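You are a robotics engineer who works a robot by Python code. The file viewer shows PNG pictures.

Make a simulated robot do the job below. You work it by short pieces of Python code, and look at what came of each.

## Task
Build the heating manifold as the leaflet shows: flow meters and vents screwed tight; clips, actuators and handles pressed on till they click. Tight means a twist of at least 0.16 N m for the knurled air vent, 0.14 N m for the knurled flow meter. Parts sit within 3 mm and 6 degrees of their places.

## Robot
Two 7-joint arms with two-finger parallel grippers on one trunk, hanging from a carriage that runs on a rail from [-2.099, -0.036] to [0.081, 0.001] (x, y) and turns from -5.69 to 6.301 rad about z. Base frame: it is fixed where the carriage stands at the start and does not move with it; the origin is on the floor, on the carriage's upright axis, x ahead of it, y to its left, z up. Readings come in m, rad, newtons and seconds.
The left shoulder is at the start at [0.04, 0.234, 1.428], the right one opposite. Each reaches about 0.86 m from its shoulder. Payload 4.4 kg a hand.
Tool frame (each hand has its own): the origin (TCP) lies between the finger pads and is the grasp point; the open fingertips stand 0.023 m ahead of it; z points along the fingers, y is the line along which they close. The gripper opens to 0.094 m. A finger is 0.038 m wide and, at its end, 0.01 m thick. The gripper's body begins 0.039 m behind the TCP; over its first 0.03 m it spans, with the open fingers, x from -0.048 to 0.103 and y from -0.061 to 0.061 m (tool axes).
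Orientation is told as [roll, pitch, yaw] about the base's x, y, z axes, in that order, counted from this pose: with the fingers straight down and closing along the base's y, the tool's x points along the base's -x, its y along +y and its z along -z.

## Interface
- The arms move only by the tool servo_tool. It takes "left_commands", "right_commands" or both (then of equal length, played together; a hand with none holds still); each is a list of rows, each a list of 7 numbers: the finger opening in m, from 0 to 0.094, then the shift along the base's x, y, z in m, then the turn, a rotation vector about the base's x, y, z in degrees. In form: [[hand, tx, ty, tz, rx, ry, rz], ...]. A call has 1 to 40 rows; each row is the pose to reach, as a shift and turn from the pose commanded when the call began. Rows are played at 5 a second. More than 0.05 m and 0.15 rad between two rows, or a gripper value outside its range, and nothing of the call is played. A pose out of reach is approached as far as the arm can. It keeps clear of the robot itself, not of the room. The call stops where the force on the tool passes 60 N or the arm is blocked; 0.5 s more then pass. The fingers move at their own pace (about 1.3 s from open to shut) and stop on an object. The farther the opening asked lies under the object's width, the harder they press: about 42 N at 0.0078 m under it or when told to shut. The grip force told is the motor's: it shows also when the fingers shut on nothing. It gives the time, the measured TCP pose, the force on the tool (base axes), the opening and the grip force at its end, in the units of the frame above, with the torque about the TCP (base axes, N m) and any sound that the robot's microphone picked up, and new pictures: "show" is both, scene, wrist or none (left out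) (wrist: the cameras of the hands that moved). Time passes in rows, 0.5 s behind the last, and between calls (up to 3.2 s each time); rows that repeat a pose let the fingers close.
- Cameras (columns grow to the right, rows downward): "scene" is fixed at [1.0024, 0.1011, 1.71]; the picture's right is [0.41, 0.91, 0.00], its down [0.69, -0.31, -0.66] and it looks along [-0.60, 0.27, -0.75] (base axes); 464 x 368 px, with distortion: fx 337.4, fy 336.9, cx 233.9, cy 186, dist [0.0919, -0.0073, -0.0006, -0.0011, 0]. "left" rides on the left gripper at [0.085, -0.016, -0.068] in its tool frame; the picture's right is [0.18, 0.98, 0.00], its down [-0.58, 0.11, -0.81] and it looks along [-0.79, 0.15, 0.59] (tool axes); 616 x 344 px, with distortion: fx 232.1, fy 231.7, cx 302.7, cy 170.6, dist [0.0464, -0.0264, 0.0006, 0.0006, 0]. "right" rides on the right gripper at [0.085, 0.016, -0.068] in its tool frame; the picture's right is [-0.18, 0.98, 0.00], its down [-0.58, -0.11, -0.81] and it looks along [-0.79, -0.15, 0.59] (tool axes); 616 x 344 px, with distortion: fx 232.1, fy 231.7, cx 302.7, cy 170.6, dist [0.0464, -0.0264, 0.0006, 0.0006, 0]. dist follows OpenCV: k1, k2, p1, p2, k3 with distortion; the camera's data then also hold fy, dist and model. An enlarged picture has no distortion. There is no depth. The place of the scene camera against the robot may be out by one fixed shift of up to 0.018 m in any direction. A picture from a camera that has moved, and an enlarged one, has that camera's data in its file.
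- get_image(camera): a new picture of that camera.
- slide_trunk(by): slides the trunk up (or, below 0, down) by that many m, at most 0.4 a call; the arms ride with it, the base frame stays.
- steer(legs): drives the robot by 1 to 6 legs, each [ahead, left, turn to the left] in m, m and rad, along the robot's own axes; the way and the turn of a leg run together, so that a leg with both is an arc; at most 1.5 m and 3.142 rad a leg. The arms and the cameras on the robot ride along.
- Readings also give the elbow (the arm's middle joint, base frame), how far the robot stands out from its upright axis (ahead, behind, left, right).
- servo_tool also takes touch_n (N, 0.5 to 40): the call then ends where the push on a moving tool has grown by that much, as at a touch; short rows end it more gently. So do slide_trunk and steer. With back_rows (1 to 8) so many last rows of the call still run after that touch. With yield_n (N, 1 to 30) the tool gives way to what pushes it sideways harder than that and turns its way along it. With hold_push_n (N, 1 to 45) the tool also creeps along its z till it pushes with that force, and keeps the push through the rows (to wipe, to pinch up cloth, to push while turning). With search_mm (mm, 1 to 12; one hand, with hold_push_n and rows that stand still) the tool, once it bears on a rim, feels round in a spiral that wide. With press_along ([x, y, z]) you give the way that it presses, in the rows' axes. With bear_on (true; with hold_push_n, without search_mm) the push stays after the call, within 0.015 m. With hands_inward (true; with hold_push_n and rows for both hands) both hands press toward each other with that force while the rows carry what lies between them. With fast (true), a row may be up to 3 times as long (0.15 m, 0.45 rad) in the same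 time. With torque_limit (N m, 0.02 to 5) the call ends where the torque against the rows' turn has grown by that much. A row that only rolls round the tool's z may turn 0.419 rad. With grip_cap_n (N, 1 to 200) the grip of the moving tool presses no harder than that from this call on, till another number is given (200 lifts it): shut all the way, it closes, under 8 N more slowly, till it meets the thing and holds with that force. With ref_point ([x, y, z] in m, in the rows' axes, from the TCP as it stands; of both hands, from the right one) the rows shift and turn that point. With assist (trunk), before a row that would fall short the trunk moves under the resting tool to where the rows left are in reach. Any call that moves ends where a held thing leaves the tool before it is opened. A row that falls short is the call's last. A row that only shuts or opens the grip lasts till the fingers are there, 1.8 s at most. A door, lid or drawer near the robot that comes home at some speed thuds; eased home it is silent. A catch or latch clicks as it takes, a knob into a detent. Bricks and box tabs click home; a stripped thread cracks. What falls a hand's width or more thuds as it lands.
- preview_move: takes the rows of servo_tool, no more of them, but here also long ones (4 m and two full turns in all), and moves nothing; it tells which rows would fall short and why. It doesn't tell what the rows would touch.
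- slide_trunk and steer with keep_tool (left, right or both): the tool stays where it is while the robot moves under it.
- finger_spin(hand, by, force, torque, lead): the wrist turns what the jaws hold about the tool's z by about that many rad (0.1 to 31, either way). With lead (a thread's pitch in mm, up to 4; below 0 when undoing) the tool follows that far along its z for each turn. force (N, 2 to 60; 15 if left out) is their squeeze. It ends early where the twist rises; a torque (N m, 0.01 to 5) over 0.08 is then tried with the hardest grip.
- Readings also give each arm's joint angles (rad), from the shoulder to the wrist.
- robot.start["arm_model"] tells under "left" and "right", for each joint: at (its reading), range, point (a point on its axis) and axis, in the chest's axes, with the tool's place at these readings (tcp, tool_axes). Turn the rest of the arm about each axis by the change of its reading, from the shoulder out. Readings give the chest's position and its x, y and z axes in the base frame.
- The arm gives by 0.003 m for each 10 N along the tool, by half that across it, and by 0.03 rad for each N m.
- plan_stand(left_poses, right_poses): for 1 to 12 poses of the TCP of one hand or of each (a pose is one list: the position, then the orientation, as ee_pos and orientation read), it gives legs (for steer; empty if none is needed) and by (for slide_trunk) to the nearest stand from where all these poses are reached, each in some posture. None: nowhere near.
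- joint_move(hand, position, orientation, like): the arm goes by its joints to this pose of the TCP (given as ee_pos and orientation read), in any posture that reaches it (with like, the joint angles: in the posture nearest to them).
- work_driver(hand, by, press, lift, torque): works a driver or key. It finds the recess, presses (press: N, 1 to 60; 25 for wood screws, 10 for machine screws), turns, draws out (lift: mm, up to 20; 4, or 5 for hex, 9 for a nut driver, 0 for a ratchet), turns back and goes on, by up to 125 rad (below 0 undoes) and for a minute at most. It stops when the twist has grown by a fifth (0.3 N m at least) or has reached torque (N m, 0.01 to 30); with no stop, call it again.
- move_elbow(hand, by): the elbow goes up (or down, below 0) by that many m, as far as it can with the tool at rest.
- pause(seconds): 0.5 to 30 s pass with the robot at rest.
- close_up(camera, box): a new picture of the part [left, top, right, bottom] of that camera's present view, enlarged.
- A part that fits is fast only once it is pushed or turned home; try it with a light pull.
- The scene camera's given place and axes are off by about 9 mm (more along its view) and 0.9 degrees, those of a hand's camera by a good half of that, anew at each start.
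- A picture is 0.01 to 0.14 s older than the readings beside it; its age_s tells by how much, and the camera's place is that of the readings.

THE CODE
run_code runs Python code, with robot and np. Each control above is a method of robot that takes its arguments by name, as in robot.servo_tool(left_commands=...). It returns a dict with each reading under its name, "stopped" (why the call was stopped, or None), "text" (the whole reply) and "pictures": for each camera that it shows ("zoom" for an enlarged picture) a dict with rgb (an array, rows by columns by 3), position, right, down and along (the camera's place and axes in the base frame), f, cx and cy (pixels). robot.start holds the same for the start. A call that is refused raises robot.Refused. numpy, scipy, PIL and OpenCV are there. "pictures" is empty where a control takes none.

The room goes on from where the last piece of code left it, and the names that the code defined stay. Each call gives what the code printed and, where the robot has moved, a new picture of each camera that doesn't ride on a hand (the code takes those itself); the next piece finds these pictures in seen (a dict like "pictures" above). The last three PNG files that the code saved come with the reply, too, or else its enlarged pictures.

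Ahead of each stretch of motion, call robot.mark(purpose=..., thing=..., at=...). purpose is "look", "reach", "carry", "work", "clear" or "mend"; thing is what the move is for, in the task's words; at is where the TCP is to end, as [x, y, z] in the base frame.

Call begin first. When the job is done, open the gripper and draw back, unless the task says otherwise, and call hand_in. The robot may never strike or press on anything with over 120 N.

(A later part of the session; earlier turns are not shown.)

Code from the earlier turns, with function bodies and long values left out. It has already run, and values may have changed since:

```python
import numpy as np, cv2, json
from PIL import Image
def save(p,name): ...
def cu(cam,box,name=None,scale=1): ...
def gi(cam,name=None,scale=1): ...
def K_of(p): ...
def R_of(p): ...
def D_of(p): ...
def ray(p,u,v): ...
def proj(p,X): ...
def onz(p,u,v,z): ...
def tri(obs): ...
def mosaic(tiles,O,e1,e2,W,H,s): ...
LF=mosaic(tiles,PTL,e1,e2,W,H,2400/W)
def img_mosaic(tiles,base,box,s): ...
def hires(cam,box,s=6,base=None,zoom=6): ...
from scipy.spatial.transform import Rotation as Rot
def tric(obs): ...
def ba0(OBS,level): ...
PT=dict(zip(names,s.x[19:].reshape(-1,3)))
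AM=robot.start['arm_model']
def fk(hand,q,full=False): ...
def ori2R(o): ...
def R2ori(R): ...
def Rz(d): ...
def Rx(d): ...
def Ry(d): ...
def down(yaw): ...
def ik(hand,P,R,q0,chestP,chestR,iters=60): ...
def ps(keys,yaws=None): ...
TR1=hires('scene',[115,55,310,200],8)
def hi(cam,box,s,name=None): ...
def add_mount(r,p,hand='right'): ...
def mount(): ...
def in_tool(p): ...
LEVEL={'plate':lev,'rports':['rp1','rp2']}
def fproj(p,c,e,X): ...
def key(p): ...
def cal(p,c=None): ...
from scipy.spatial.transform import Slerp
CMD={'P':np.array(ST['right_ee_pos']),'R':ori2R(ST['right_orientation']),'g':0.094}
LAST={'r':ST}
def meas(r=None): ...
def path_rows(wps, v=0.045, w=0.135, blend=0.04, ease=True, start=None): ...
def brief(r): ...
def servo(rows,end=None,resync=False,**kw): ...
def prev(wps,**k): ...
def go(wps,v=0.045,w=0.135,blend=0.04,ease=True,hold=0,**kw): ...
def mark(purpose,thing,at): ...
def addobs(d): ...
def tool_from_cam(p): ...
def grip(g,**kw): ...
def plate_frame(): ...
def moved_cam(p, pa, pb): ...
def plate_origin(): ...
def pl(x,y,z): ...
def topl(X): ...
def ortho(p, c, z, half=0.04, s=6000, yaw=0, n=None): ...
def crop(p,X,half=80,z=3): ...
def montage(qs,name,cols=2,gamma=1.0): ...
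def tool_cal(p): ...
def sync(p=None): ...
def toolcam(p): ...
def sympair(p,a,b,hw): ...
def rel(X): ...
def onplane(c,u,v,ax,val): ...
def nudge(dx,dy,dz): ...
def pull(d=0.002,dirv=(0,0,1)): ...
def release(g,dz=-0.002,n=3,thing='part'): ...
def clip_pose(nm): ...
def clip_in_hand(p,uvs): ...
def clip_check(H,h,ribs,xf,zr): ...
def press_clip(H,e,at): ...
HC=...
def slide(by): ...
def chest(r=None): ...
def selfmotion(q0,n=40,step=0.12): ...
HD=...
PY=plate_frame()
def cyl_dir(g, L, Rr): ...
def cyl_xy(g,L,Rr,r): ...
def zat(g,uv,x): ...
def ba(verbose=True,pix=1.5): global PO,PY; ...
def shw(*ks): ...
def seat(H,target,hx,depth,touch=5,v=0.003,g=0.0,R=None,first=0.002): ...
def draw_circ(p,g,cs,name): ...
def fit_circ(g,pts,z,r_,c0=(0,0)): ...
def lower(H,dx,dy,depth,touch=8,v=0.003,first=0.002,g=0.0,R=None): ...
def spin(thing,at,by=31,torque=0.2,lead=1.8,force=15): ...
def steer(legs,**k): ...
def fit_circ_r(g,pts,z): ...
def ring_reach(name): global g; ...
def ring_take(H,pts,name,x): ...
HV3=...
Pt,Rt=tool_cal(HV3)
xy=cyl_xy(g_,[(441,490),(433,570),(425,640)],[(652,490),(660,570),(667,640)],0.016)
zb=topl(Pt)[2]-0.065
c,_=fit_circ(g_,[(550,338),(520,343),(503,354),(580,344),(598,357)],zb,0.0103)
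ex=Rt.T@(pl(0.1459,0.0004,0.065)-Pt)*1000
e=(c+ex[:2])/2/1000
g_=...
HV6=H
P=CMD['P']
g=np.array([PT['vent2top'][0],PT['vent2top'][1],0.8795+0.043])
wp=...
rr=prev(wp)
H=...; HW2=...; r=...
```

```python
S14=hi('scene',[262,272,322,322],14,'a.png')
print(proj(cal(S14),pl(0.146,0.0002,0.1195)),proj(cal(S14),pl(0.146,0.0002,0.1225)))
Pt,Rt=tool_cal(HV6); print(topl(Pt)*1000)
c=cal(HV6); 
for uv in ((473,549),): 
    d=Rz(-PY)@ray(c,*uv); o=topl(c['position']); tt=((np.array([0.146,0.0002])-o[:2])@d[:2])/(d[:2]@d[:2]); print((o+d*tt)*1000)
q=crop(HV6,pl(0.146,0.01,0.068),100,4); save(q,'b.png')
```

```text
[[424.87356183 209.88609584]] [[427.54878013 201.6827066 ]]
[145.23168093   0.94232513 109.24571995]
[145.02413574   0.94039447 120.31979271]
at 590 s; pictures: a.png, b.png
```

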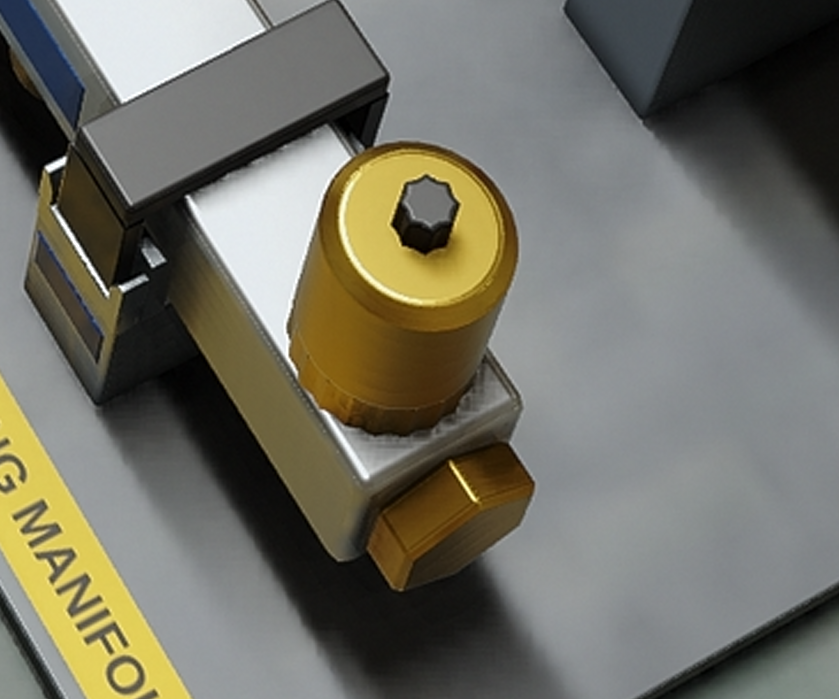

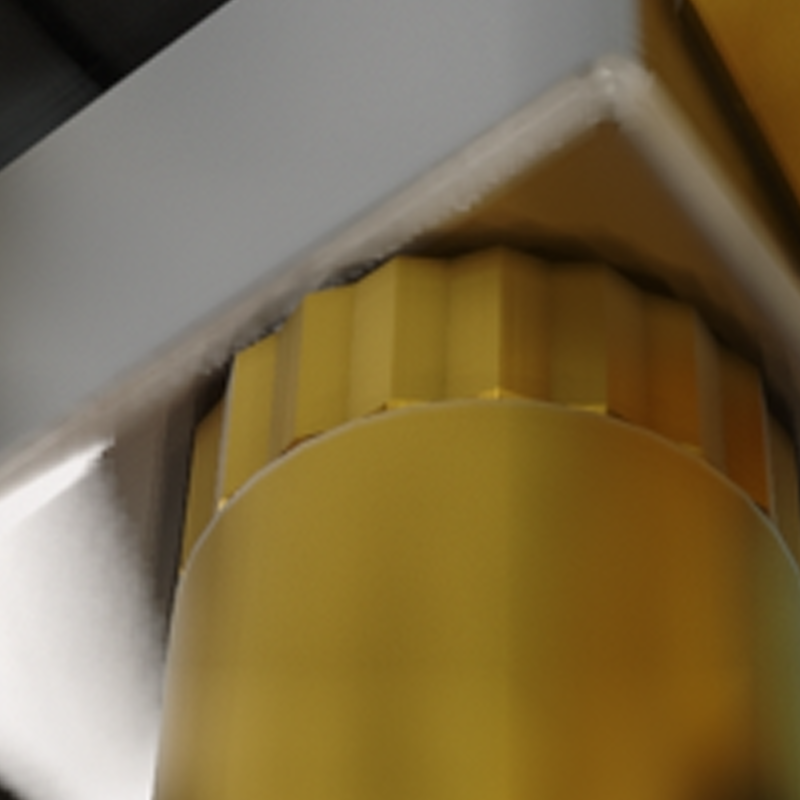

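```python
g_=toolcam(HW2)
xy=cyl_xy(g_,[(372,520),(363,610),(354,700)],[(640,520),(651,610),(661,700)],0.016); print(xy)
Pt,Rt=tool_from_cam(HW2); e=Rt.T@(PT['vent2top']-(Pt+meas()[0])/2); print((e*1000).round(1))
d_=ray(g_,508,823); X=g_['position']+d_*(e[2]-g_['position'][2])/d_[2]; print(X)
sync(HW2); d=CMD['R']@[np.mean([xy[0][0],e[0],X[0]]),xy[0][1],0]; print(d)
r=servo([[0,*d,0,0,0]]); sync()
t=pl(0.145,0.1198,0.126+0.043+0.007); P=CMD['P']
wp=[([P[0],P[1]-0.005,1.07],None,0.0),([0.45,0.46,1.135],None,None),([t[0]-0.01,t[1],1.135],down(PY),None),(t,None,None)]
rr=prev(wp)
if 'every row is in reach' in rr['text'] and r['right_opening']>0.02:
    mark('carry','air vent',t-[0,0,0.008])
    r=go(wp,blend=0.025)
    H=hi('right',[40,0,440,220],4,'b.png'); add_mount(r,H); HW3=H
```

```text
(array([-0.00068067,  0.0016196 ]), array([19.88, 19.9 , 19.93]), array([0.83, 0.72, 0.67]))
[  0.2   1.5 -11.8]
[-0.00076331  0.00164148 -0.01175374]
[3.05894283e-04 1.64283443e-03 9.51889153e-06]
t=590.7 P=[0.3076 0.4873 0.9215] rpy=[ 0.2 -0.1  3.7] F=[-0.6, 0.2, 1.1] T=[0.01, 0.01, -0.02] open=0.0311 gf=41.5 q=[0.515, 0.733, -0.86, 1.721, -2.295, 1.545, -0.833] cz=1.3578 | right joints allow a turn about the tool's z of: [4.363, -2.269]
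   off cmd mm [-0.8  0.5 -0.4] deg [-0.13 -0.    0.01]
17 every row is in reach
t=594.6 P=[0.7712 0.4893 1.0656] rpy=[ 0.  -0.1  3.2] F=[0.0, 0.4, -2.0] T=[0.01, 0.0, 0.0] open=0.0311 gf=42.0 q=[0.644, 1.279, -0.661, 1.014, -1.77, 1.449, -1.908] cz=1.3586 | right joints allow a turn about the tool's z of: [4.887, -1.047]
   off cmd mm [3.7 1.2 2.5] deg [ 0.   -0.06 -0.2 ]
at 595 s; pictures: scene, b.png
```

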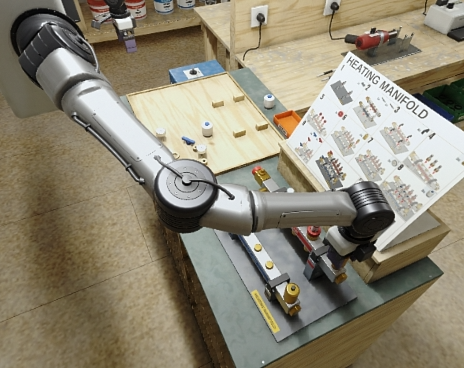

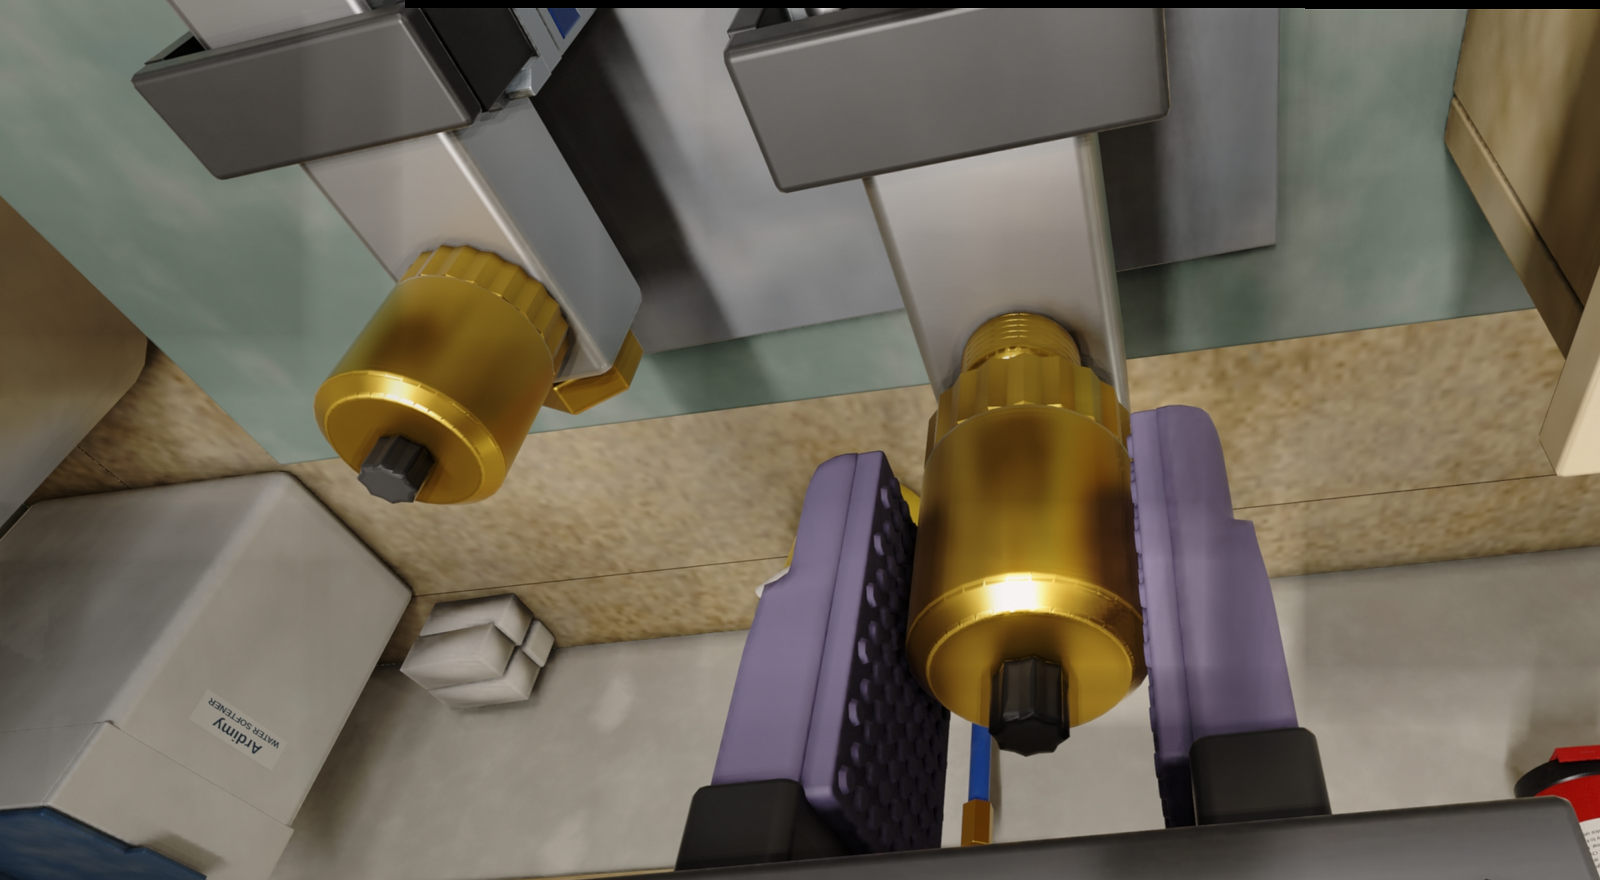

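```python
addobs({'P4':[(HW3,1276,244)],'tabc2':[(HW3,282,463)],'standc':[(HW3,1444,139)],'V1':[(HW3,386,484),(HV6,473,549),(S14,429,201)]})
s=ba(); shw('V1','Rp4')
Pt,Rt=tool_cal(HW3); print('tool',(topl(Pt)*1000).round(1),(topl(meas()[0])*1000).round(1),np.degrees(R2ori(Rt)).round(2))
g_=toolcam(HW3); print(zat(g_,(1027,354),0.0163))
zb=topl(Pt)[2]-0.1162
c,_=fit_circ(g_,[(1018,312),(985,320),(967,340),(1052,319),(1073,338)],zb,0.0103); ex=Rt.T@(pl(0.1452,0.1198,0.1162)-Pt)*1000
print(zb,c,_,'expected',ex.round(1))
e=(c+ex[:2])/2/1000; print(e)
if np.abs(e).max()<0.005:
    r=lower(HW3,-e[0],e[1],0.020,first=0.003)
    H=hi('right',[220,50,380,200],4); g_=toolcam(H)
    draw_circ(H,g_,[((0,0,topl(meas()[0])[2]-0.1162),0.0103,(255,0,0)),((0.000,0,0.0425),0.0163,(0,255,0))],'a.png')
```

```text
right [  0.6  -1.  -10.6] [-0.04  0.55  0.02] cost 133.5 rms 0.86 PY 3.43 PO [0.6299 0.3599 0.8871]
  big standc right 1405 447 [-0.6  6. ]
{'V1': [145.2, 1.0, 120.8], 'Rp4': [145.0, 119.7, 126.3]}
tool [146.9 121.5 177.7] [148.8 120.7 178.5] [0.03 0.04 3.31]
[16.3         2.12985222 42.61727   ]
0.06147453289010779 [ 1.38 -2.05] [-0.08  0.15 -0.12  0.05 -0.06] expected [ 1.6 -1.7 61.5]
[ 0.00150148 -0.00188632]
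t=596.6 P=[0.7679 0.4873 1.0534] rpy=[ 0.2 -0.2  3.3] F=[1.3, 1.8, -2.2] T=[0.06, -0.09, 0.01] open=0.0311 gf=42.4 q=[0.616, 1.278, -0.667, 1.023, -1.761, 1.417, -1.899] cz=1.3586 | right joints allow a turn about the tool's z of: [4.887, -1.047] / stopped in row 8 (right hand): the force on the tool changed by as much as was asked; the commanded pose now lies on the row's line, as far along as the tool got
   off cmd mm [0. 0. 0.] deg [0. 0. 0.]
[145.4 118.9 166.3]
at 597 s; pictures: scene, a.png
```

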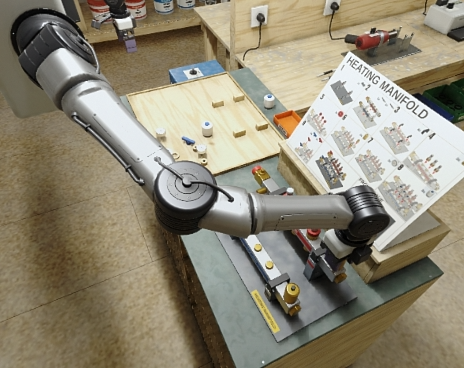

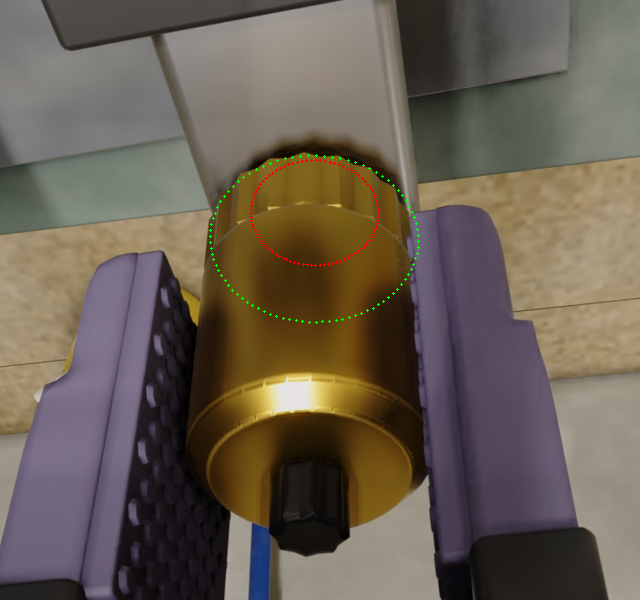

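```python
r=spin('air vent',pl(0.145,0.12,0.160),lead=1.8,torque=0.23)
if not r['stopped'] and 'twist' not in r['text'] and 'pop' not in r['text']:
    r=spin('air vent',pl(0.145,0.12,0.160),by=14,lead=1.8,torque=0.23)
H=hi('right',[140,0,480,220],3,'a.png'); HW6=H
print(zat(toolcam(HW6),(476,270),0.0163))
```

```text
t=661.9 P=[0.7666 0.488  1.048 ] rpy=[ -0.2  -0.3 101.7] F=[-0.3, -1.1, 0.7] T=[-0.02, 0.03, -0.05] open=0.0486 gf=0.1 q=[0.625, 1.276, -0.693, 1.016, -1.751, 1.4, 2.665] cz=1.3586 | right_mean force: [0.28, 0.01, -0.02] / fingers rolled: 20.246 / strokes: 7
[144.1 119.7 160.9]
t=689.2 P=[0.7673 0.4873 1.0481] rpy=[1.000e-01 1.000e-01 1.477e+02] F=[0.1, 0.3, -0.7] T=[0.0, 0.03, -0.02] open=0.0485 gf=0.1 q=[0.649, 1.276, -0.73, 1.005, -1.74, 1.4, 1.861] cz=1.3586 | right_mean force: [0.38, -0.05, -0.03] / fingers rolled: 2.531 / strokes: 3 / stopped: the twist at the wrist rose to the torque asked for
[144.8 118.9 161. ]
[16.3         3.25454498 40.89557892]
at 689 s; pictures: scene, a.png
```

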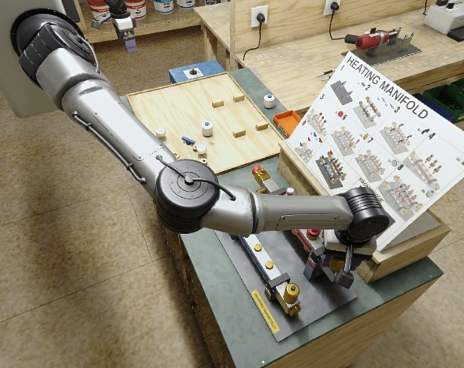

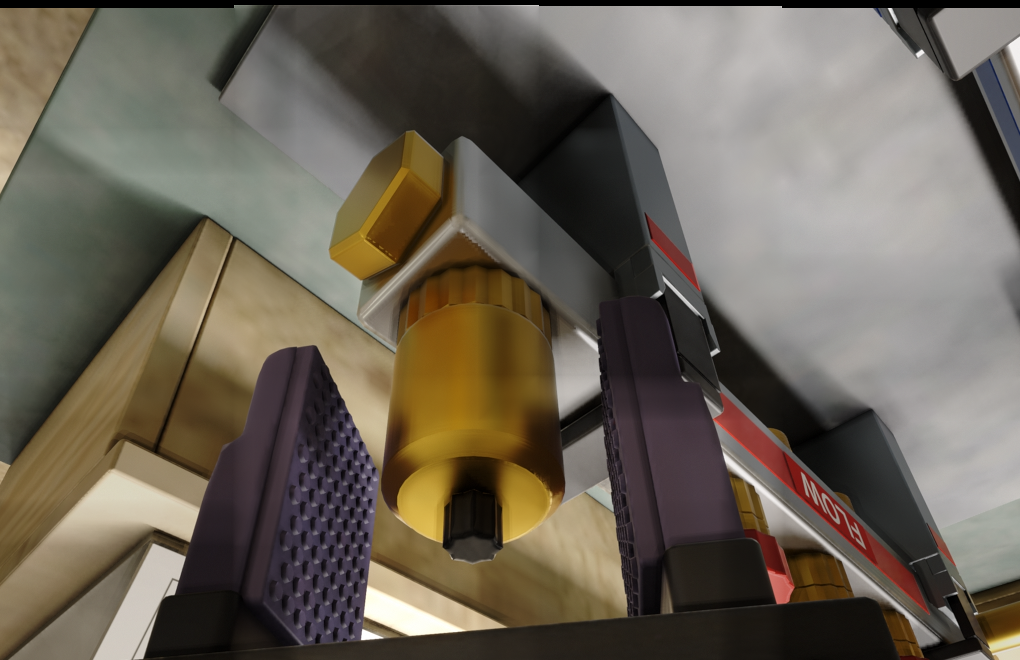

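```python
ims=[]
for p_,k in ((HC,'th1'),(TR1,'th1'),(HD,'th2'),(TR1,'th2')):
    im,f_=ortho(p_,PT[k],PT[k][2],half=0.025,s=6000); ims.append(im)
row1=np.hstack(ims)
def lf(x,y,h=45): return cv2.resize(LF[y-h:y+h,x-h:x+h],(300,300),interpolation=cv2.INTER_CUBIC)
y0=int(LF.shape[0]*.38)
row2=np.hstack([lf(1200+527,y0+85,55),lf(892,y0+690,35),lf(828,y0+838,35),lf(1200+668,y0+420,35)])
Image.fromarray(np.vstack([row1,row2])).save('a.png')
print(PT['th1'],PT['th2']); shw('Rpock'); print(PT['act2'],onz(cal(TR1),736,549,PT['act2'][2]))
```

```text
[0.04528741 0.2685326  0.92749277] [0.18510486 0.37053626 0.92749023]
{'Rpock': [-138.5, 78.0, 99.1]}
[0.16831125 0.25249948 0.94050771] [0.08794243 0.42967465 0.94050771]
at 689 s; pictures: a.png
```

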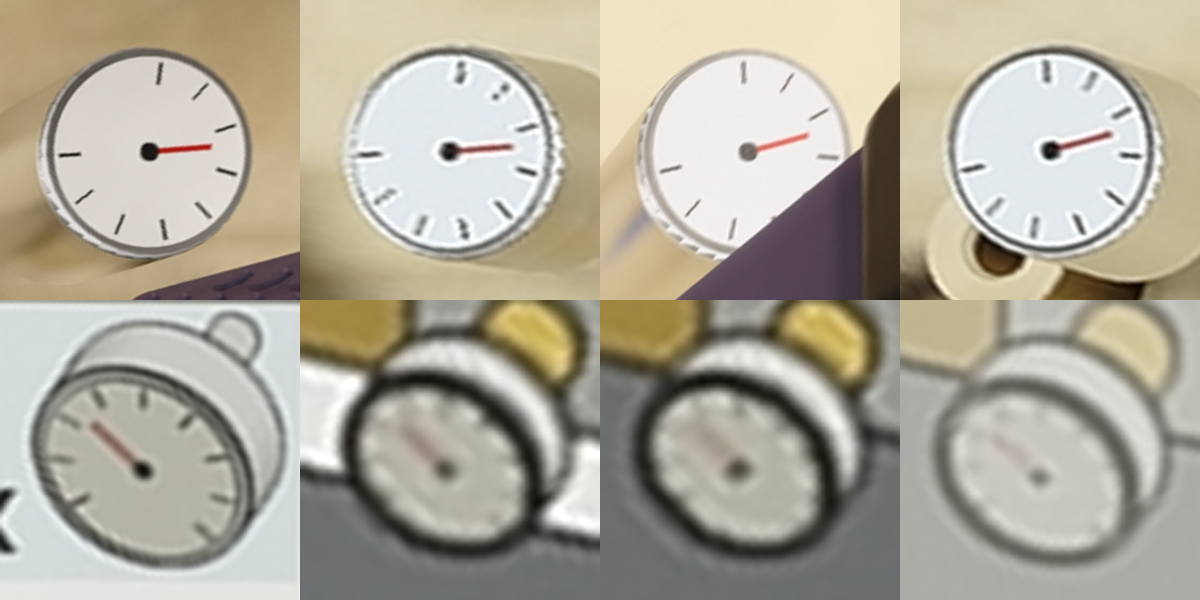

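```python
def th_R(n,u,b,opt,phi=0):
    n=np.array(n,float); u=np.array(u,float); w=np.cross(n,u)
    h=np.cos(np.radians(phi))*u+np.sin(np.radians(phi))*w; b=np.radians(b)
    z=-np.cos(b)*n-np.sin(b)*h; x=(np.cos(b)*h-np.sin(b)*n)*(1 if opt==1 else -1)
    return np.stack([x,np.cross(z,x),z],1)
def az(d): return np.array([np.cos(np.radians(d)),np.sin(np.radians(d)),0])
NI=lambda: -Rz(PY)@[0,1.,0]
cp,cR=chest(); rg=np.array(AM['right']['range'])
rng=np.random.default_rng(0)
def sols(P,R,n=40):
    out=[]
    for i in range(n):
        q0=np.array([0.7,0.8,-1.2,1.6,0,0,0])+rng.uniform(-1,1,7)*[0.6,0.6,0.7,0.4,2.6,1.5,2.8]
        q,e=ik('right',P,R,q0,cp,cR,50)
        if e<1e-3: out.append((min((q-rg[:,0]).min(),(rg[:,1]-q).min()),q,cp+cR@fk('right',q,True)[2][3]))
    return out
for opt,b in ((1,32),(2,55)):
  for nm,X,n,u in (('th1',PT['th1']-[0,0,0.0065],[0,0,1],az(-48)),('th2',PT['th2']-[0,0,0.0065],[0,0,1],az(-37)),('red',pl(-0.1385,0.06,0.099),NI(),[0,0,1]),('blue',pl(-0.138,-0.06,0.048),NI(),[0,0,1])):
    R=th_R(n,u,b,opt); ss=sols(X-0.014*R[:,2],R,25)
    print(opt,nm,len(ss))
    for sg in (1,-1):
        c=sorted([s_ for s_ in ss if s_[1][5]*sg>0 and s_[2][2]>1.08],key=lambda s_:-s_[0])[:2]
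        for m,q,el in c: print('    ',round(m,2),q.round(2),el.round(2))
```

```text
1 th1 13
     0.32 [ 0.94  0.36 -2.04  2.19  0.12 -1.37  1.49] [0.39 0.35 1.13]
     0.32 [ 0.69  0.44 -1.78  2.19  0.07 -1.4   1.21] [0.42 0.29 1.08]
1 th2 21
     0.18 [ 0.44  0.87 -1.22  2.16 -2.68  0.97 -2.7 ] [0.56 0.21 1.12]
     0.16 [ 0.58  0.89 -1.39  2.16 -2.71  0.92 -2.58] [0.57 0.23 1.14]
     0.35 [ 0.41  0.86 -1.19  2.16  0.47 -0.97  0.42] [0.56 0.2  1.12]
     0.35 [ 0.82  0.9  -1.68  2.16  0.38 -0.85  0.76] [0.56 0.27 1.18]
1 red 24
     0.37 [ 1.17  1.5  -2.18  2.14  2.48  0.79  2.14] [0.68 0.13 1.32]
     0.36 [ 0.64  1.51 -1.63  2.14  2.5   0.77  2.09] [0.68 0.12 1.31]
     0.37 [ 0.02  1.5  -0.98  2.14 -0.62 -0.74 -1.1 ] [0.68 0.11 1.31]
     0.37 [ 0.2   1.51 -1.17  2.14 -0.63 -0.75 -1.09] [0.68 0.12 1.31]
1 blue 20
     0.32 [-0.84  1.43 -0.46  2.14  2.09  0.89  2.27] [0.68 0.06 1.29]
     0.05 [-0.95  0.54  0.32  2.14 -2.81  0.27  0.3 ] [ 0.53 -0.16  1.15]
     0.37 [-0.32  1.49 -1.03  2.14 -1.05 -0.97 -0.82] [0.68 0.09 1.3 ]
     0.37 [ 0.67  1.49 -2.07  2.14 -1.04 -1.04 -0.77] [0.68 0.12 1.31]
2 th1 23
     0.22 [ 1.01  0.28 -2.35  2.15 -0.42 -1.44 -1.29] [0.37 0.36 1.15]
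     0.03 [ 1.16  0.11 -2.53  2.15 -0.33 -1.54 -1.05] [0.3  0.39 1.19]
2 th2 25
     0.35 [ 1.05  0.89 -2.16  2.1   2.51  0.64  1.72] [0.56 0.3  1.22]
     0.25 [ 0.89  0.94 -1.95  2.1   2.61  0.57  1.53] [0.58 0.27 1.2 ]
     0.41 [ 0.53  0.97 -1.5   2.1  -0.25 -0.48 -2.05] [0.59 0.21 1.15]
     0.41 [ 0.47  0.97 -1.43  2.1  -0.2  -0.47 -2.13] [0.59 0.2  1.15]
2 red 22
     0.06 [-1.04  2.18 -0.15  2.17  2.8   0.68 -0.66] [0.6  0.29 1.44]
     0.05 [ 0.09  1.52 -0.84  2.17 -2.81  0.68 -1.84] [0.68 0.12 1.32]
     0.35 [-0.52  1.01  0.13  2.17  0.6  -0.96  0.57] [0.63 0.02 1.17]
     0.35 [ 0.21  1.53 -0.97  2.17  0.32 -0.68  1.31] [0.68 0.12 1.32]
2 blue 20
     0.15 [-0.95  0.83  0.29  2.24 -2.72  0.73 -2.62] [ 0.61 -0.1   1.19]
     0.09 [-0.25  1.6  -0.95  2.24  2.77  0.7  -1.24] [0.68 0.11 1.34]
     0.27 [-0.73  0.37  0.48  2.24  0.64 -1.03 -0.1 ] [ 0.48 -0.13  1.08]
     0.27 [-0.44  1.6  -0.76  2.24 -0.38 -0.71  1.91] [0.68 0.11 1.34]
at 689 s; pictures: none, as the robot has not moved
```

```python
B_=32; S_=0.014
Rth2=th_R([0,0,1],az(-37),B_,1); Pth2=PT['th2']-[0,0,0.0065]-S_*Rth2[:,2]
pre=Pth2-0.075*Rth2[:,2]+[0,0,0.02]
print(Pth2,pre,np.degrees(R2ori(Rth2)))
KP=np.array([[0,0,0.023],[0.019,0.04,0.023],[-0.019,0.04,0.023],[0.019,-0.04,0.023],[-0.019,-0.04,0.023],[0.11,0.025,-0.05],[0.11,-0.025,-0.05],[0.11,0,-0.1],[-0.048,0,-0.039],[0,0.061,-0.039],[0,-0.061,-0.039]])
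def sweep(q0,q1,n=12):
    for s_ in np.linspace(0,1,n):
        q=np.array(q0)*(1-s_)+np.array(q1)*s_; p,R,pts,_=fk('right',q,True); p=cp+cR@p; R=cR@R; K=p+KP@R.T
        print(round(s_,2),p.round(3),'minz',K[:,2].min().round(3),'maxy',K[:,1].max().round(3),'elbow',(cp+cR@pts[3]).round(2))
q1,e=ik('right',pre,Rth2,[0.6,0.9,-1.35,2.1,0.45,-0.95,0.5],cp,cR); print(q1.round(2),e)
qc=LAST['r']['right_joint angles']; P=CMD['P']
qa,e=ik('right',[P[0]-0.02,P[1]-0.02,1.13],CMD['R'],qc,cp,cR); print(qa.round(2),e)
sweep(qa,q1)
qb,e=ik('right',[0.58,0.36,1.13],down(170),qa,cp,cR); print(qb.round(2),e)
sweep(qb,q1)
```

```text
[0.19102983 0.36607148 0.9328629 ] [0.22277075 0.34215297 1.01646651] [  0. -32. 143.]
[ 0.62  1.05 -1.31  2.42  0.55 -1.03  0.57] 1.466047751646897e-06
[ 0.63  1.45 -0.69  1.27 -1.65  1.49  2.  ] 5.6203263610692835e-06
0.0 [0.747 0.467 1.13 ] minz 1.107 maxy 0.519 elbow [0.67 0.15 1.32]
0.09 [0.666 0.509 1.107] minz 1.076 maxy 0.559 elbow [0.67 0.16 1.31]
0.18 [0.583 0.537 1.097] minz 1.06 maxy 0.584 elbow [0.66 0.16 1.3 ]
0.27 [0.505 0.552 1.099] minz 1.053 maxy 0.599 elbow [0.66 0.17 1.28]
0.36 [0.438 0.558 1.107] minz 1.037 maxy 0.606 elbow [0.66 0.18 1.27]
0.45 [0.385 0.557 1.114] minz 1.027 maxy 0.605 elbow [0.65 0.18 1.26]
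0.55 [0.344 0.55  1.114] minz 1.019 maxy 0.597 elbow [0.64 0.19 1.25]
0.64 [0.311 0.535 1.103] minz 1.008 maxy 0.58 elbow [0.64 0.2  1.24]
0.73 [0.282 0.51  1.084] minz 0.995 maxy 0.556 elbow [0.63 0.2  1.22]
0.82 [0.257 0.469 1.058] minz 0.986 maxy 0.517 elbow [0.62 0.21 1.21]
0.91 [0.236 0.413 1.033] minz 0.987 maxy 0.462 elbow [0.62 0.21 1.2 ]
1.0 [0.223 0.342 1.016] minz 0.987 maxy 0.391 elbow [0.61 0.22 1.19]
[ 0.43  1.83 -0.84  2.08 -1.55  1.12  2.19] 4.3467960791462075e-06
0.0 [0.58 0.36 1.13] minz 1.107 maxy 0.42 elbow [0.68 0.08 1.43]
0.09 [0.51  0.371 1.112] minz 1.082 maxy 0.428 elbow [0.68 0.09 1.41]
0.18 [0.447 0.382 1.108] minz 1.074 maxy 0.436 elbow [0.68 0.1  1.38]
0.27 [0.395 0.395 1.115] minz 1.062 maxy 0.444 elbow [0.68 0.11 1.36]
0.36 [0.355 0.409 1.123] minz 1.049 maxy 0.455 elbow [0.68 0.12 1.34]
0.45 [0.326 0.422 1.128] minz 1.041 maxy 0.469 elbow [0.67 0.14 1.31]
0.55 [0.305 0.433 1.124] minz 1.033 maxy 0.479 elbow [0.67 0.15 1.29]
0.64 [0.288 0.437 1.111] minz 1.022 maxy 0.484 elbow [0.66 0.16 1.27]
0.73 [0.271 0.432 1.09 ] minz 1.01 maxy 0.48 elbow [0.65 0.18 1.25]
0.82 [0.255 0.414 1.063] minz 0.999 maxy 0.463 elbow [0.64 0.19 1.23]
0.91 [0.238 0.384 1.037] minz 0.995 maxy 0.434 elbow [0.62 0.2  1.21]
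1.0 [0.223 0.342 1.016] minz 0.987 maxy 0.391 elbow [0.61 0.22 1.19]
at 689 s; pictures: none, as the robot has not moved
```

```python
P=CMD['P']
wp=[([P[0],P[1],1.125],None,0.056),([0.58,0.36,1.13],down(170),None)]
rr=prev(wp)
if 'every row is in reach' in rr['text']:
    mark('reach','thermometer',Pth2)
    r=go(wp,blend=0.025)
    try:
        r=robot.joint_move(hand='right',position=[float(a) for a in pre],orientation=[float(a) for a in R2ori(Rth2)],like=[float(a) for a in q1]); LAST['r']=r; brief(r); sync()
        H=hi('right',[130,0,480,220],4,'a.png'); add_mount(r,H); HT=H
    except robot.Refused as e: print('refused',e)
```

```text
9 every row is in reach
t=691.5 P=[0.5801 0.3618 1.1309] rpy=[-1.000e-01  1.000e-01  1.701e+02] F=[-0.1, -0.4, -0.2] T=[-0.02, 0.02, -0.02] open=0.0563 gf=0.2 q=[0.461, 1.822, -0.857, 2.084, -1.557, 1.129, 2.185] cz=1.3586 | right joints allow a turn about the tool's z of: [0.698, -5.061]
   off cmd mm [0.1 1.8 0.9] deg [ 0.05 -0.07  0.05]
t=694.9 P=[0.2232 0.341  1.0166] rpy=[  0.2 -32.3 143. ] F=[0.3, -0.5, 0.6] T=[0.01, -0.03, -0.01] open=0.0563 gf=0.1 q=[0.602, 1.059, -1.297, 2.426, 0.545, -1.03, 0.567] cz=1.3576 |
at 695 s; pictures: scene, a.png
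```

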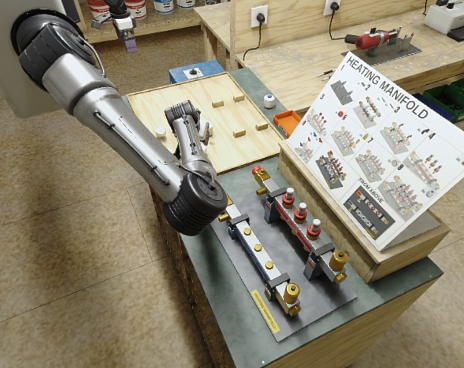

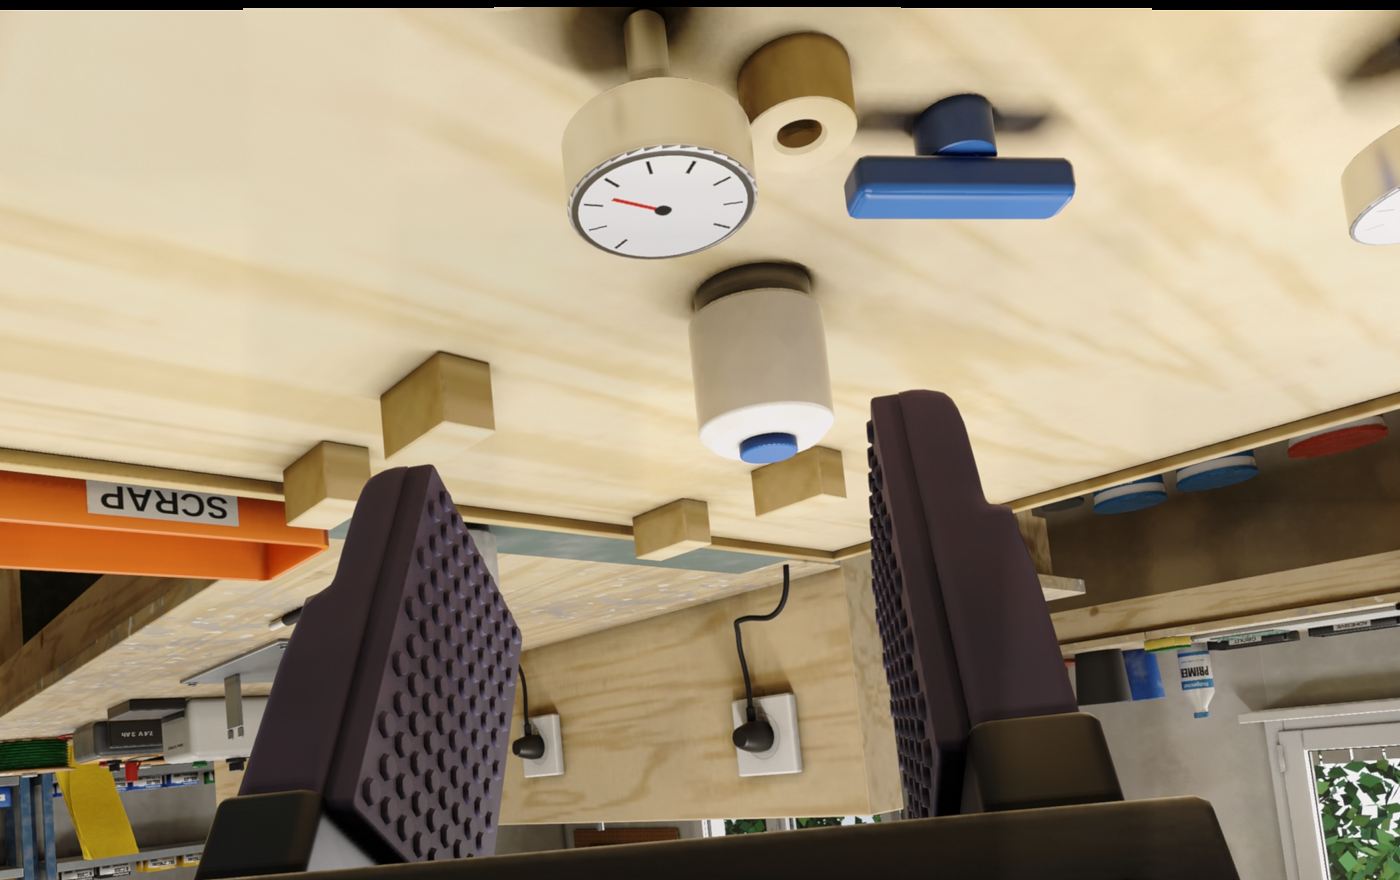

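```python
addobs({'th2':[(HT,663,210)],'act1':[(HT,769,452),(TR1,736,549)],'W1':[(HT,799,133),(HD,1163,418)]})
LEVEL['act']=['act1','act2']
s=ba(); print(PT['th2'],PT['act1'],PT['W1'],onz(cal(TR1),712,846,PT['W1'][2]))
c=cal(HT); u2=az(-37)
def on_vplane(c,uv,X0,nrm):
    d=ray(c,*uv); return c['position']+d*((X0-c['position'])@nrm)/(d@nrm)
for uv,r_ in (((655,77),0.0175),((660,147),0.0175),((645,9),0.004)): print(on_vplane(c,uv,PT['th2']+r_*u2,u2).round(4))
Pth2=PT['th2']-[0,0,0.007]-S_*Rth2[:,2]
Pg,Rg=sync(HT)
wp=[(Pth2-0.035*Rth2[:,2]+[0,0,0.003],Rth2,None),(Pth2,None,None)]
rr=prev(wp)
if 'every row is in reach' in rr['text']:
    r=go(wp,v=0.02,blend=0.015)
    H=hi('right',[200,40,400,220],5,'a.png'); add_mount(r,H); HT2=H
```

```text
right [  0.7  -1.  -10.2] [-0.03  0.55  0.03] cost 135.2 rms 0.86 PY 3.42 PO [0.6301 0.36   0.8869]
  big standc right 1405 447 [-0.6  6. ]
[0.18569573 0.37090411 0.92708668] [0.0882859  0.42981899 0.94019244] [0.15072267 0.36267226 0.90164826] [0.22511791 0.36368201 0.90164826]
[0.1979 0.358  0.9142]
[0.1981 0.3583 0.9266]
[0.1883 0.3678 0.8903]
3 every row is in reach
t=696.7 P=[0.1907 0.3665 0.9322] rpy=[  0.  -31.9 143.1] F=[-0.2, -0.6, 0.4] T=[0.0, 0.0, 0.03] open=0.0563 gf=0.1 q=[0.534, 0.887, -1.335, 2.161, 0.447, -0.935, 0.522] cz=1.3576 | right joints allow a turn about the tool's z of: [3.84, -4.538]
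   off cmd mm [-0.9  0.1  0.2] deg [-0.05 -0.07  0.12]
at 697 s; pictures: scene, a.png
```

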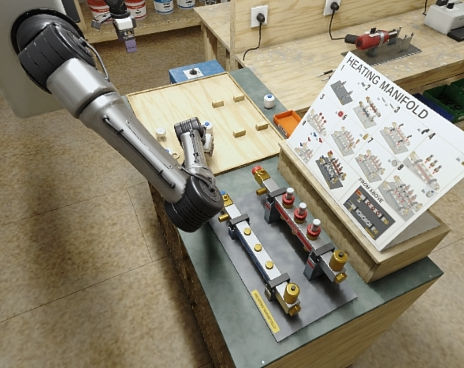

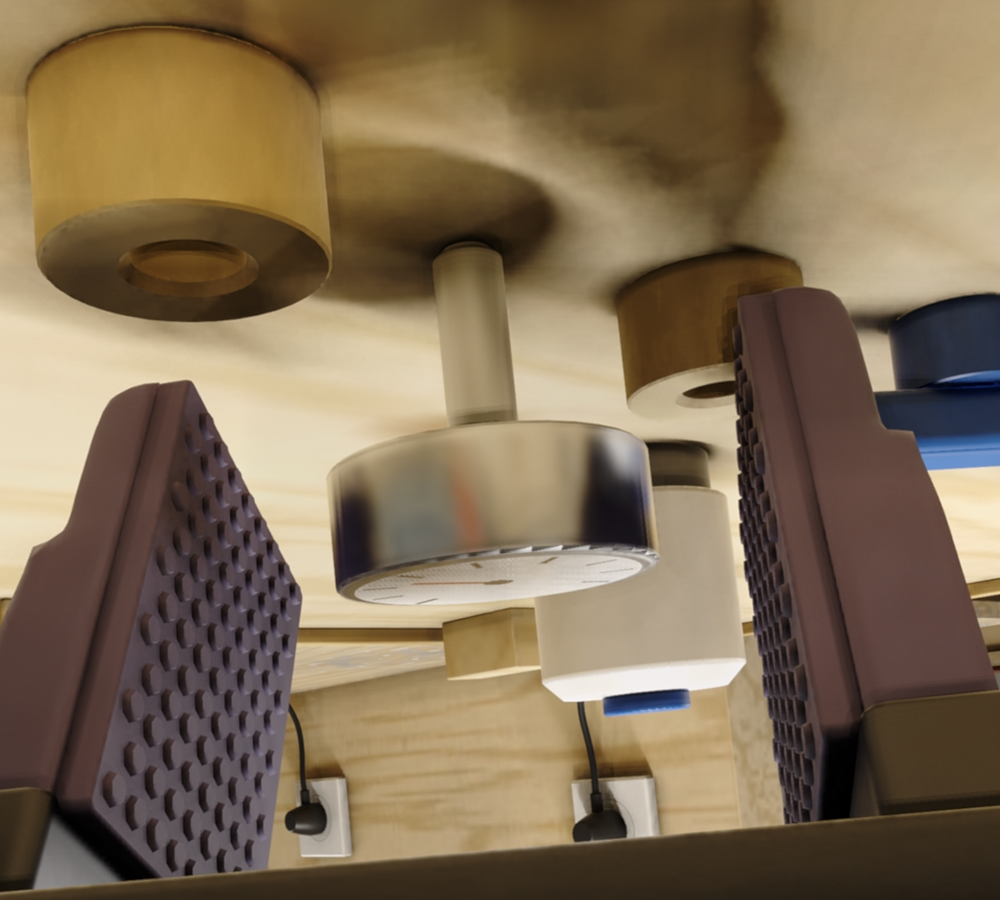

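```python
def th_inhand(H,L,Rr,ctr,tip,u):
    # thermometer upright in the world; give its pose in the tool frame
    Pt,Rt=tool_from_cam(H); Rt=Rot.from_matrix([Rt,meas()[1]]).mean().as_matrix()
    g_=toolcam(H); w=dict(g_); w.pop('_R',None)
    A=Rz(-np.degrees(np.arctan2(u[1],u[0])))@Rt
    w['position']=A@g_['position']
    for k in ('right','down','along'): w[k]=A@g_[k]
    b,sn,a1,a2=cyl_dir(w,L,Rr); print('dist if r=17.5/18',0.0175/sn,0.018/sn)
    return w,A,b,sn
w,A,b,sn=th_inhand(HT2,[(329,490),(334,580)],[(651,465),(658,550)],None,None,u2)
Pt,Rt=tool_from_cam(HT2); Pm=(Pt+meas()[0])/2
e=Rz(37)@(PT['th2']-Pm); print('expected top centre',e*1000,np.linalg.norm(e[:2]-w['position'][:2]))
D=np.linalg.norm(e[:2]-w['position'][:2]); xy=w['position'][:2]-D*np.array([np.cos(b),np.sin(b)]); print(xy*1000,'r',D*sn)
d_=ray(w,501,581); print((w['position']+d_*(xy[0]-w['position'][0])/d_[0])*1000)
sync(HT2); d=Rz(-37)@[0,xy[1],0]; print(d)
r=servo([[0.056,*d,0,0,0],[0,*d,0,0,0]]) if np.linalg.norm(d)>0.0008 else servo([[0,*d,0,0,0]])
if r['right_grip_force']<30: r=grip(0.0)
H=hi('right',[200,40,400,220],5,'a.png'); add_mount(r,H); HT3=H
```

```text
dist if r=17.5/18 0.12492666896837348 0.12849600236746986
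expected top centre [-6.87061481  0.02784186 -5.10724825] 0.12667774844899446
[-6.92517215 -0.34363106] r 0.017745295029187282
[-6.92517215 -0.56210396 -5.53449588]
[-0.0002068  -0.00027444  0.        ]
t=697.6 P=[0.1909 0.3667 0.9321] rpy=[  0.  -31.9 143.1] F=[0.2, -0.7, -0.9] T=[0.01, -0.01, -0.04] open=0.0341 gf=42.4 q=[0.534, 0.887, -1.335, 2.161, 0.449, -0.934, 0.522] cz=1.3576 | right joints allow a turn about the tool's z of: [3.84, -4.538]
   off cmd mm [-0.1  0.2 -0.1] deg [0.04 0.04 0.  ]
at 698 s; pictures: scene, a.png
```

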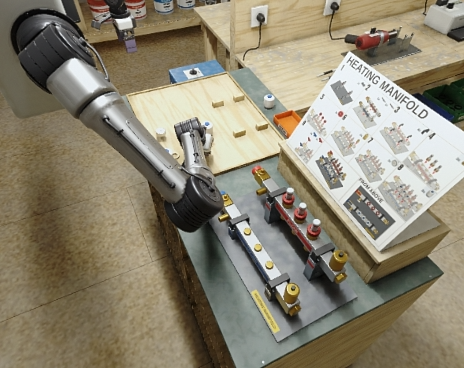

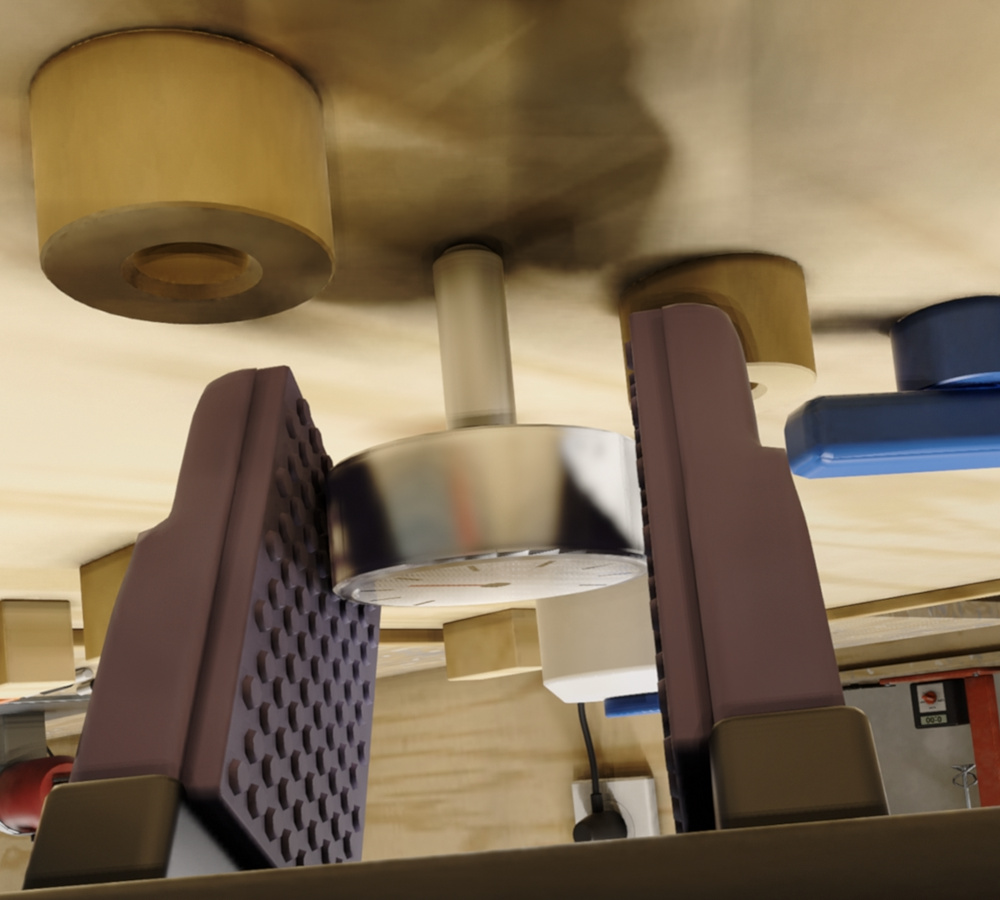

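```python
sync(HT3); P=CMD['P']
RI=th_R(NI(),[0,0,1],B_,1)
TH_TIP=np.array([0,0.0428,-0.0069])
hovR=pl(-0.1385,0.078-0.006,0.099)-Rz(PY)@TH_TIP
KP2=np.array([[0.019,0.03,0.023],[-0.019,0.03,0.023],[0.019,-0.03,0.023],[-0.019,-0.03,0.023],[0.11,0.025,-0.05],[0.11,-0.025,-0.05],[0.11,0,-0.1],[-0.048,0.018,-0.039],[-0.048,-0.018,-0.039],[0.022,0.061,-0.039],[0.022,-0.061,-0.039],[-0.022,0.061,-0.039],[-0.022,-0.061,-0.039],[0.017,0,0.04]])
def show_path(wp,**k):
    rows,_=path_rows(wp,**k)
    for rw in rows[::2]+[rows[-1]]:
        p=CMD['P']+rw[1:4]; R=Rot.from_rotvec(np.radians(rw[4:7])).as_matrix()@CMD['R']; K=p+KP2@R.T; i=K[:,2].argmin()
        print(p.round(3),'lowest',K[i].round(3),i)
Rmid=Slerp([0,1],Rot.from_matrix([CMD['R'],RI]))(0.12).as_matrix()
wp=[(P+[0.005,0,0.06],None,0.0),([0.25,0.385,1.03],Rmid,None),(hovR+[-0.01,-0.005,0.075],RI,None),(hovR,None,None)]
show_path(wp,blend=0.025); rr=prev(wp,blend=0.025)
```

```text
[0.193 0.367 0.947] lowest [0.187 0.371 0.904] 13
[0.213 0.373 1.004] lowest [0.21  0.378 0.961] 13
[0.257 0.384 1.03 ] lowest [0.26  0.393 0.987] 13
[0.283 0.384 1.035] lowest [0.291 0.398 0.995] 13
[0.31  0.383 1.04 ] lowest [0.322 0.402 1.003] 13
[0.338 0.382 1.044] lowest [0.328 0.363 1.008] 1
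[0.365 0.38  1.049] lowest [0.365 0.365 1.01 ] 1
[0.392 0.379 1.053] lowest [0.401 0.368 1.014] 1
[0.419 0.378 1.058] lowest [0.437 0.373 1.02 ] 1
[0.447 0.377 1.062] lowest [0.471 0.379 1.028] 1
[0.471 0.377 1.063] lowest [0.5   0.386 1.033] 1
[0.488 0.38  1.008] lowest [0.517 0.391 0.98 ] 1
[0.49  0.381 0.993] lowest [0.519 0.392 0.965] 1
24 every row is in reach
at 698 s; pictures: scene
```

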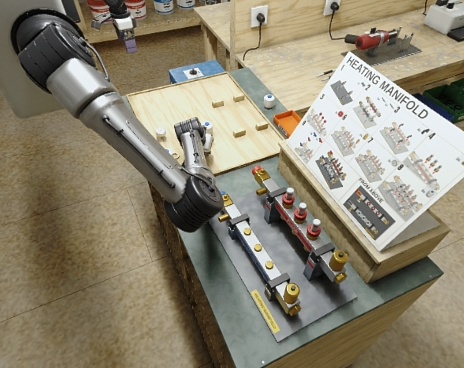

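```python
mark('carry','thermometer',hovR+Rz(PY)@[0,0.03,0])
r=go(wp,blend=0.025)
H=hi('right',[130,0,480,220],4,'a.png'); add_mount(r,H); HT4=H
S15=hi('scene',[225,170,285,220],14,'b.png')
```

```text
t=702.9 P=[0.488  0.3795 0.9905] rpy=[ -0.4  58.2 -87. ] F=[0.2, -0.4, -0.6] T=[0.03, -0.03, -0.02] open=0.0341 gf=42.1 q=[0.625, 1.531, -1.672, 2.171, -0.712, -0.806, -0.998] cz=1.3576 | right joints allow a turn about the tool's z of: [4.014, -1.92]
   off cmd mm [-2.1 -1.4 -2.3] deg [ 0.2   0.22 -0.06]
at 703 s; pictures: scene, a.png, b.png
```

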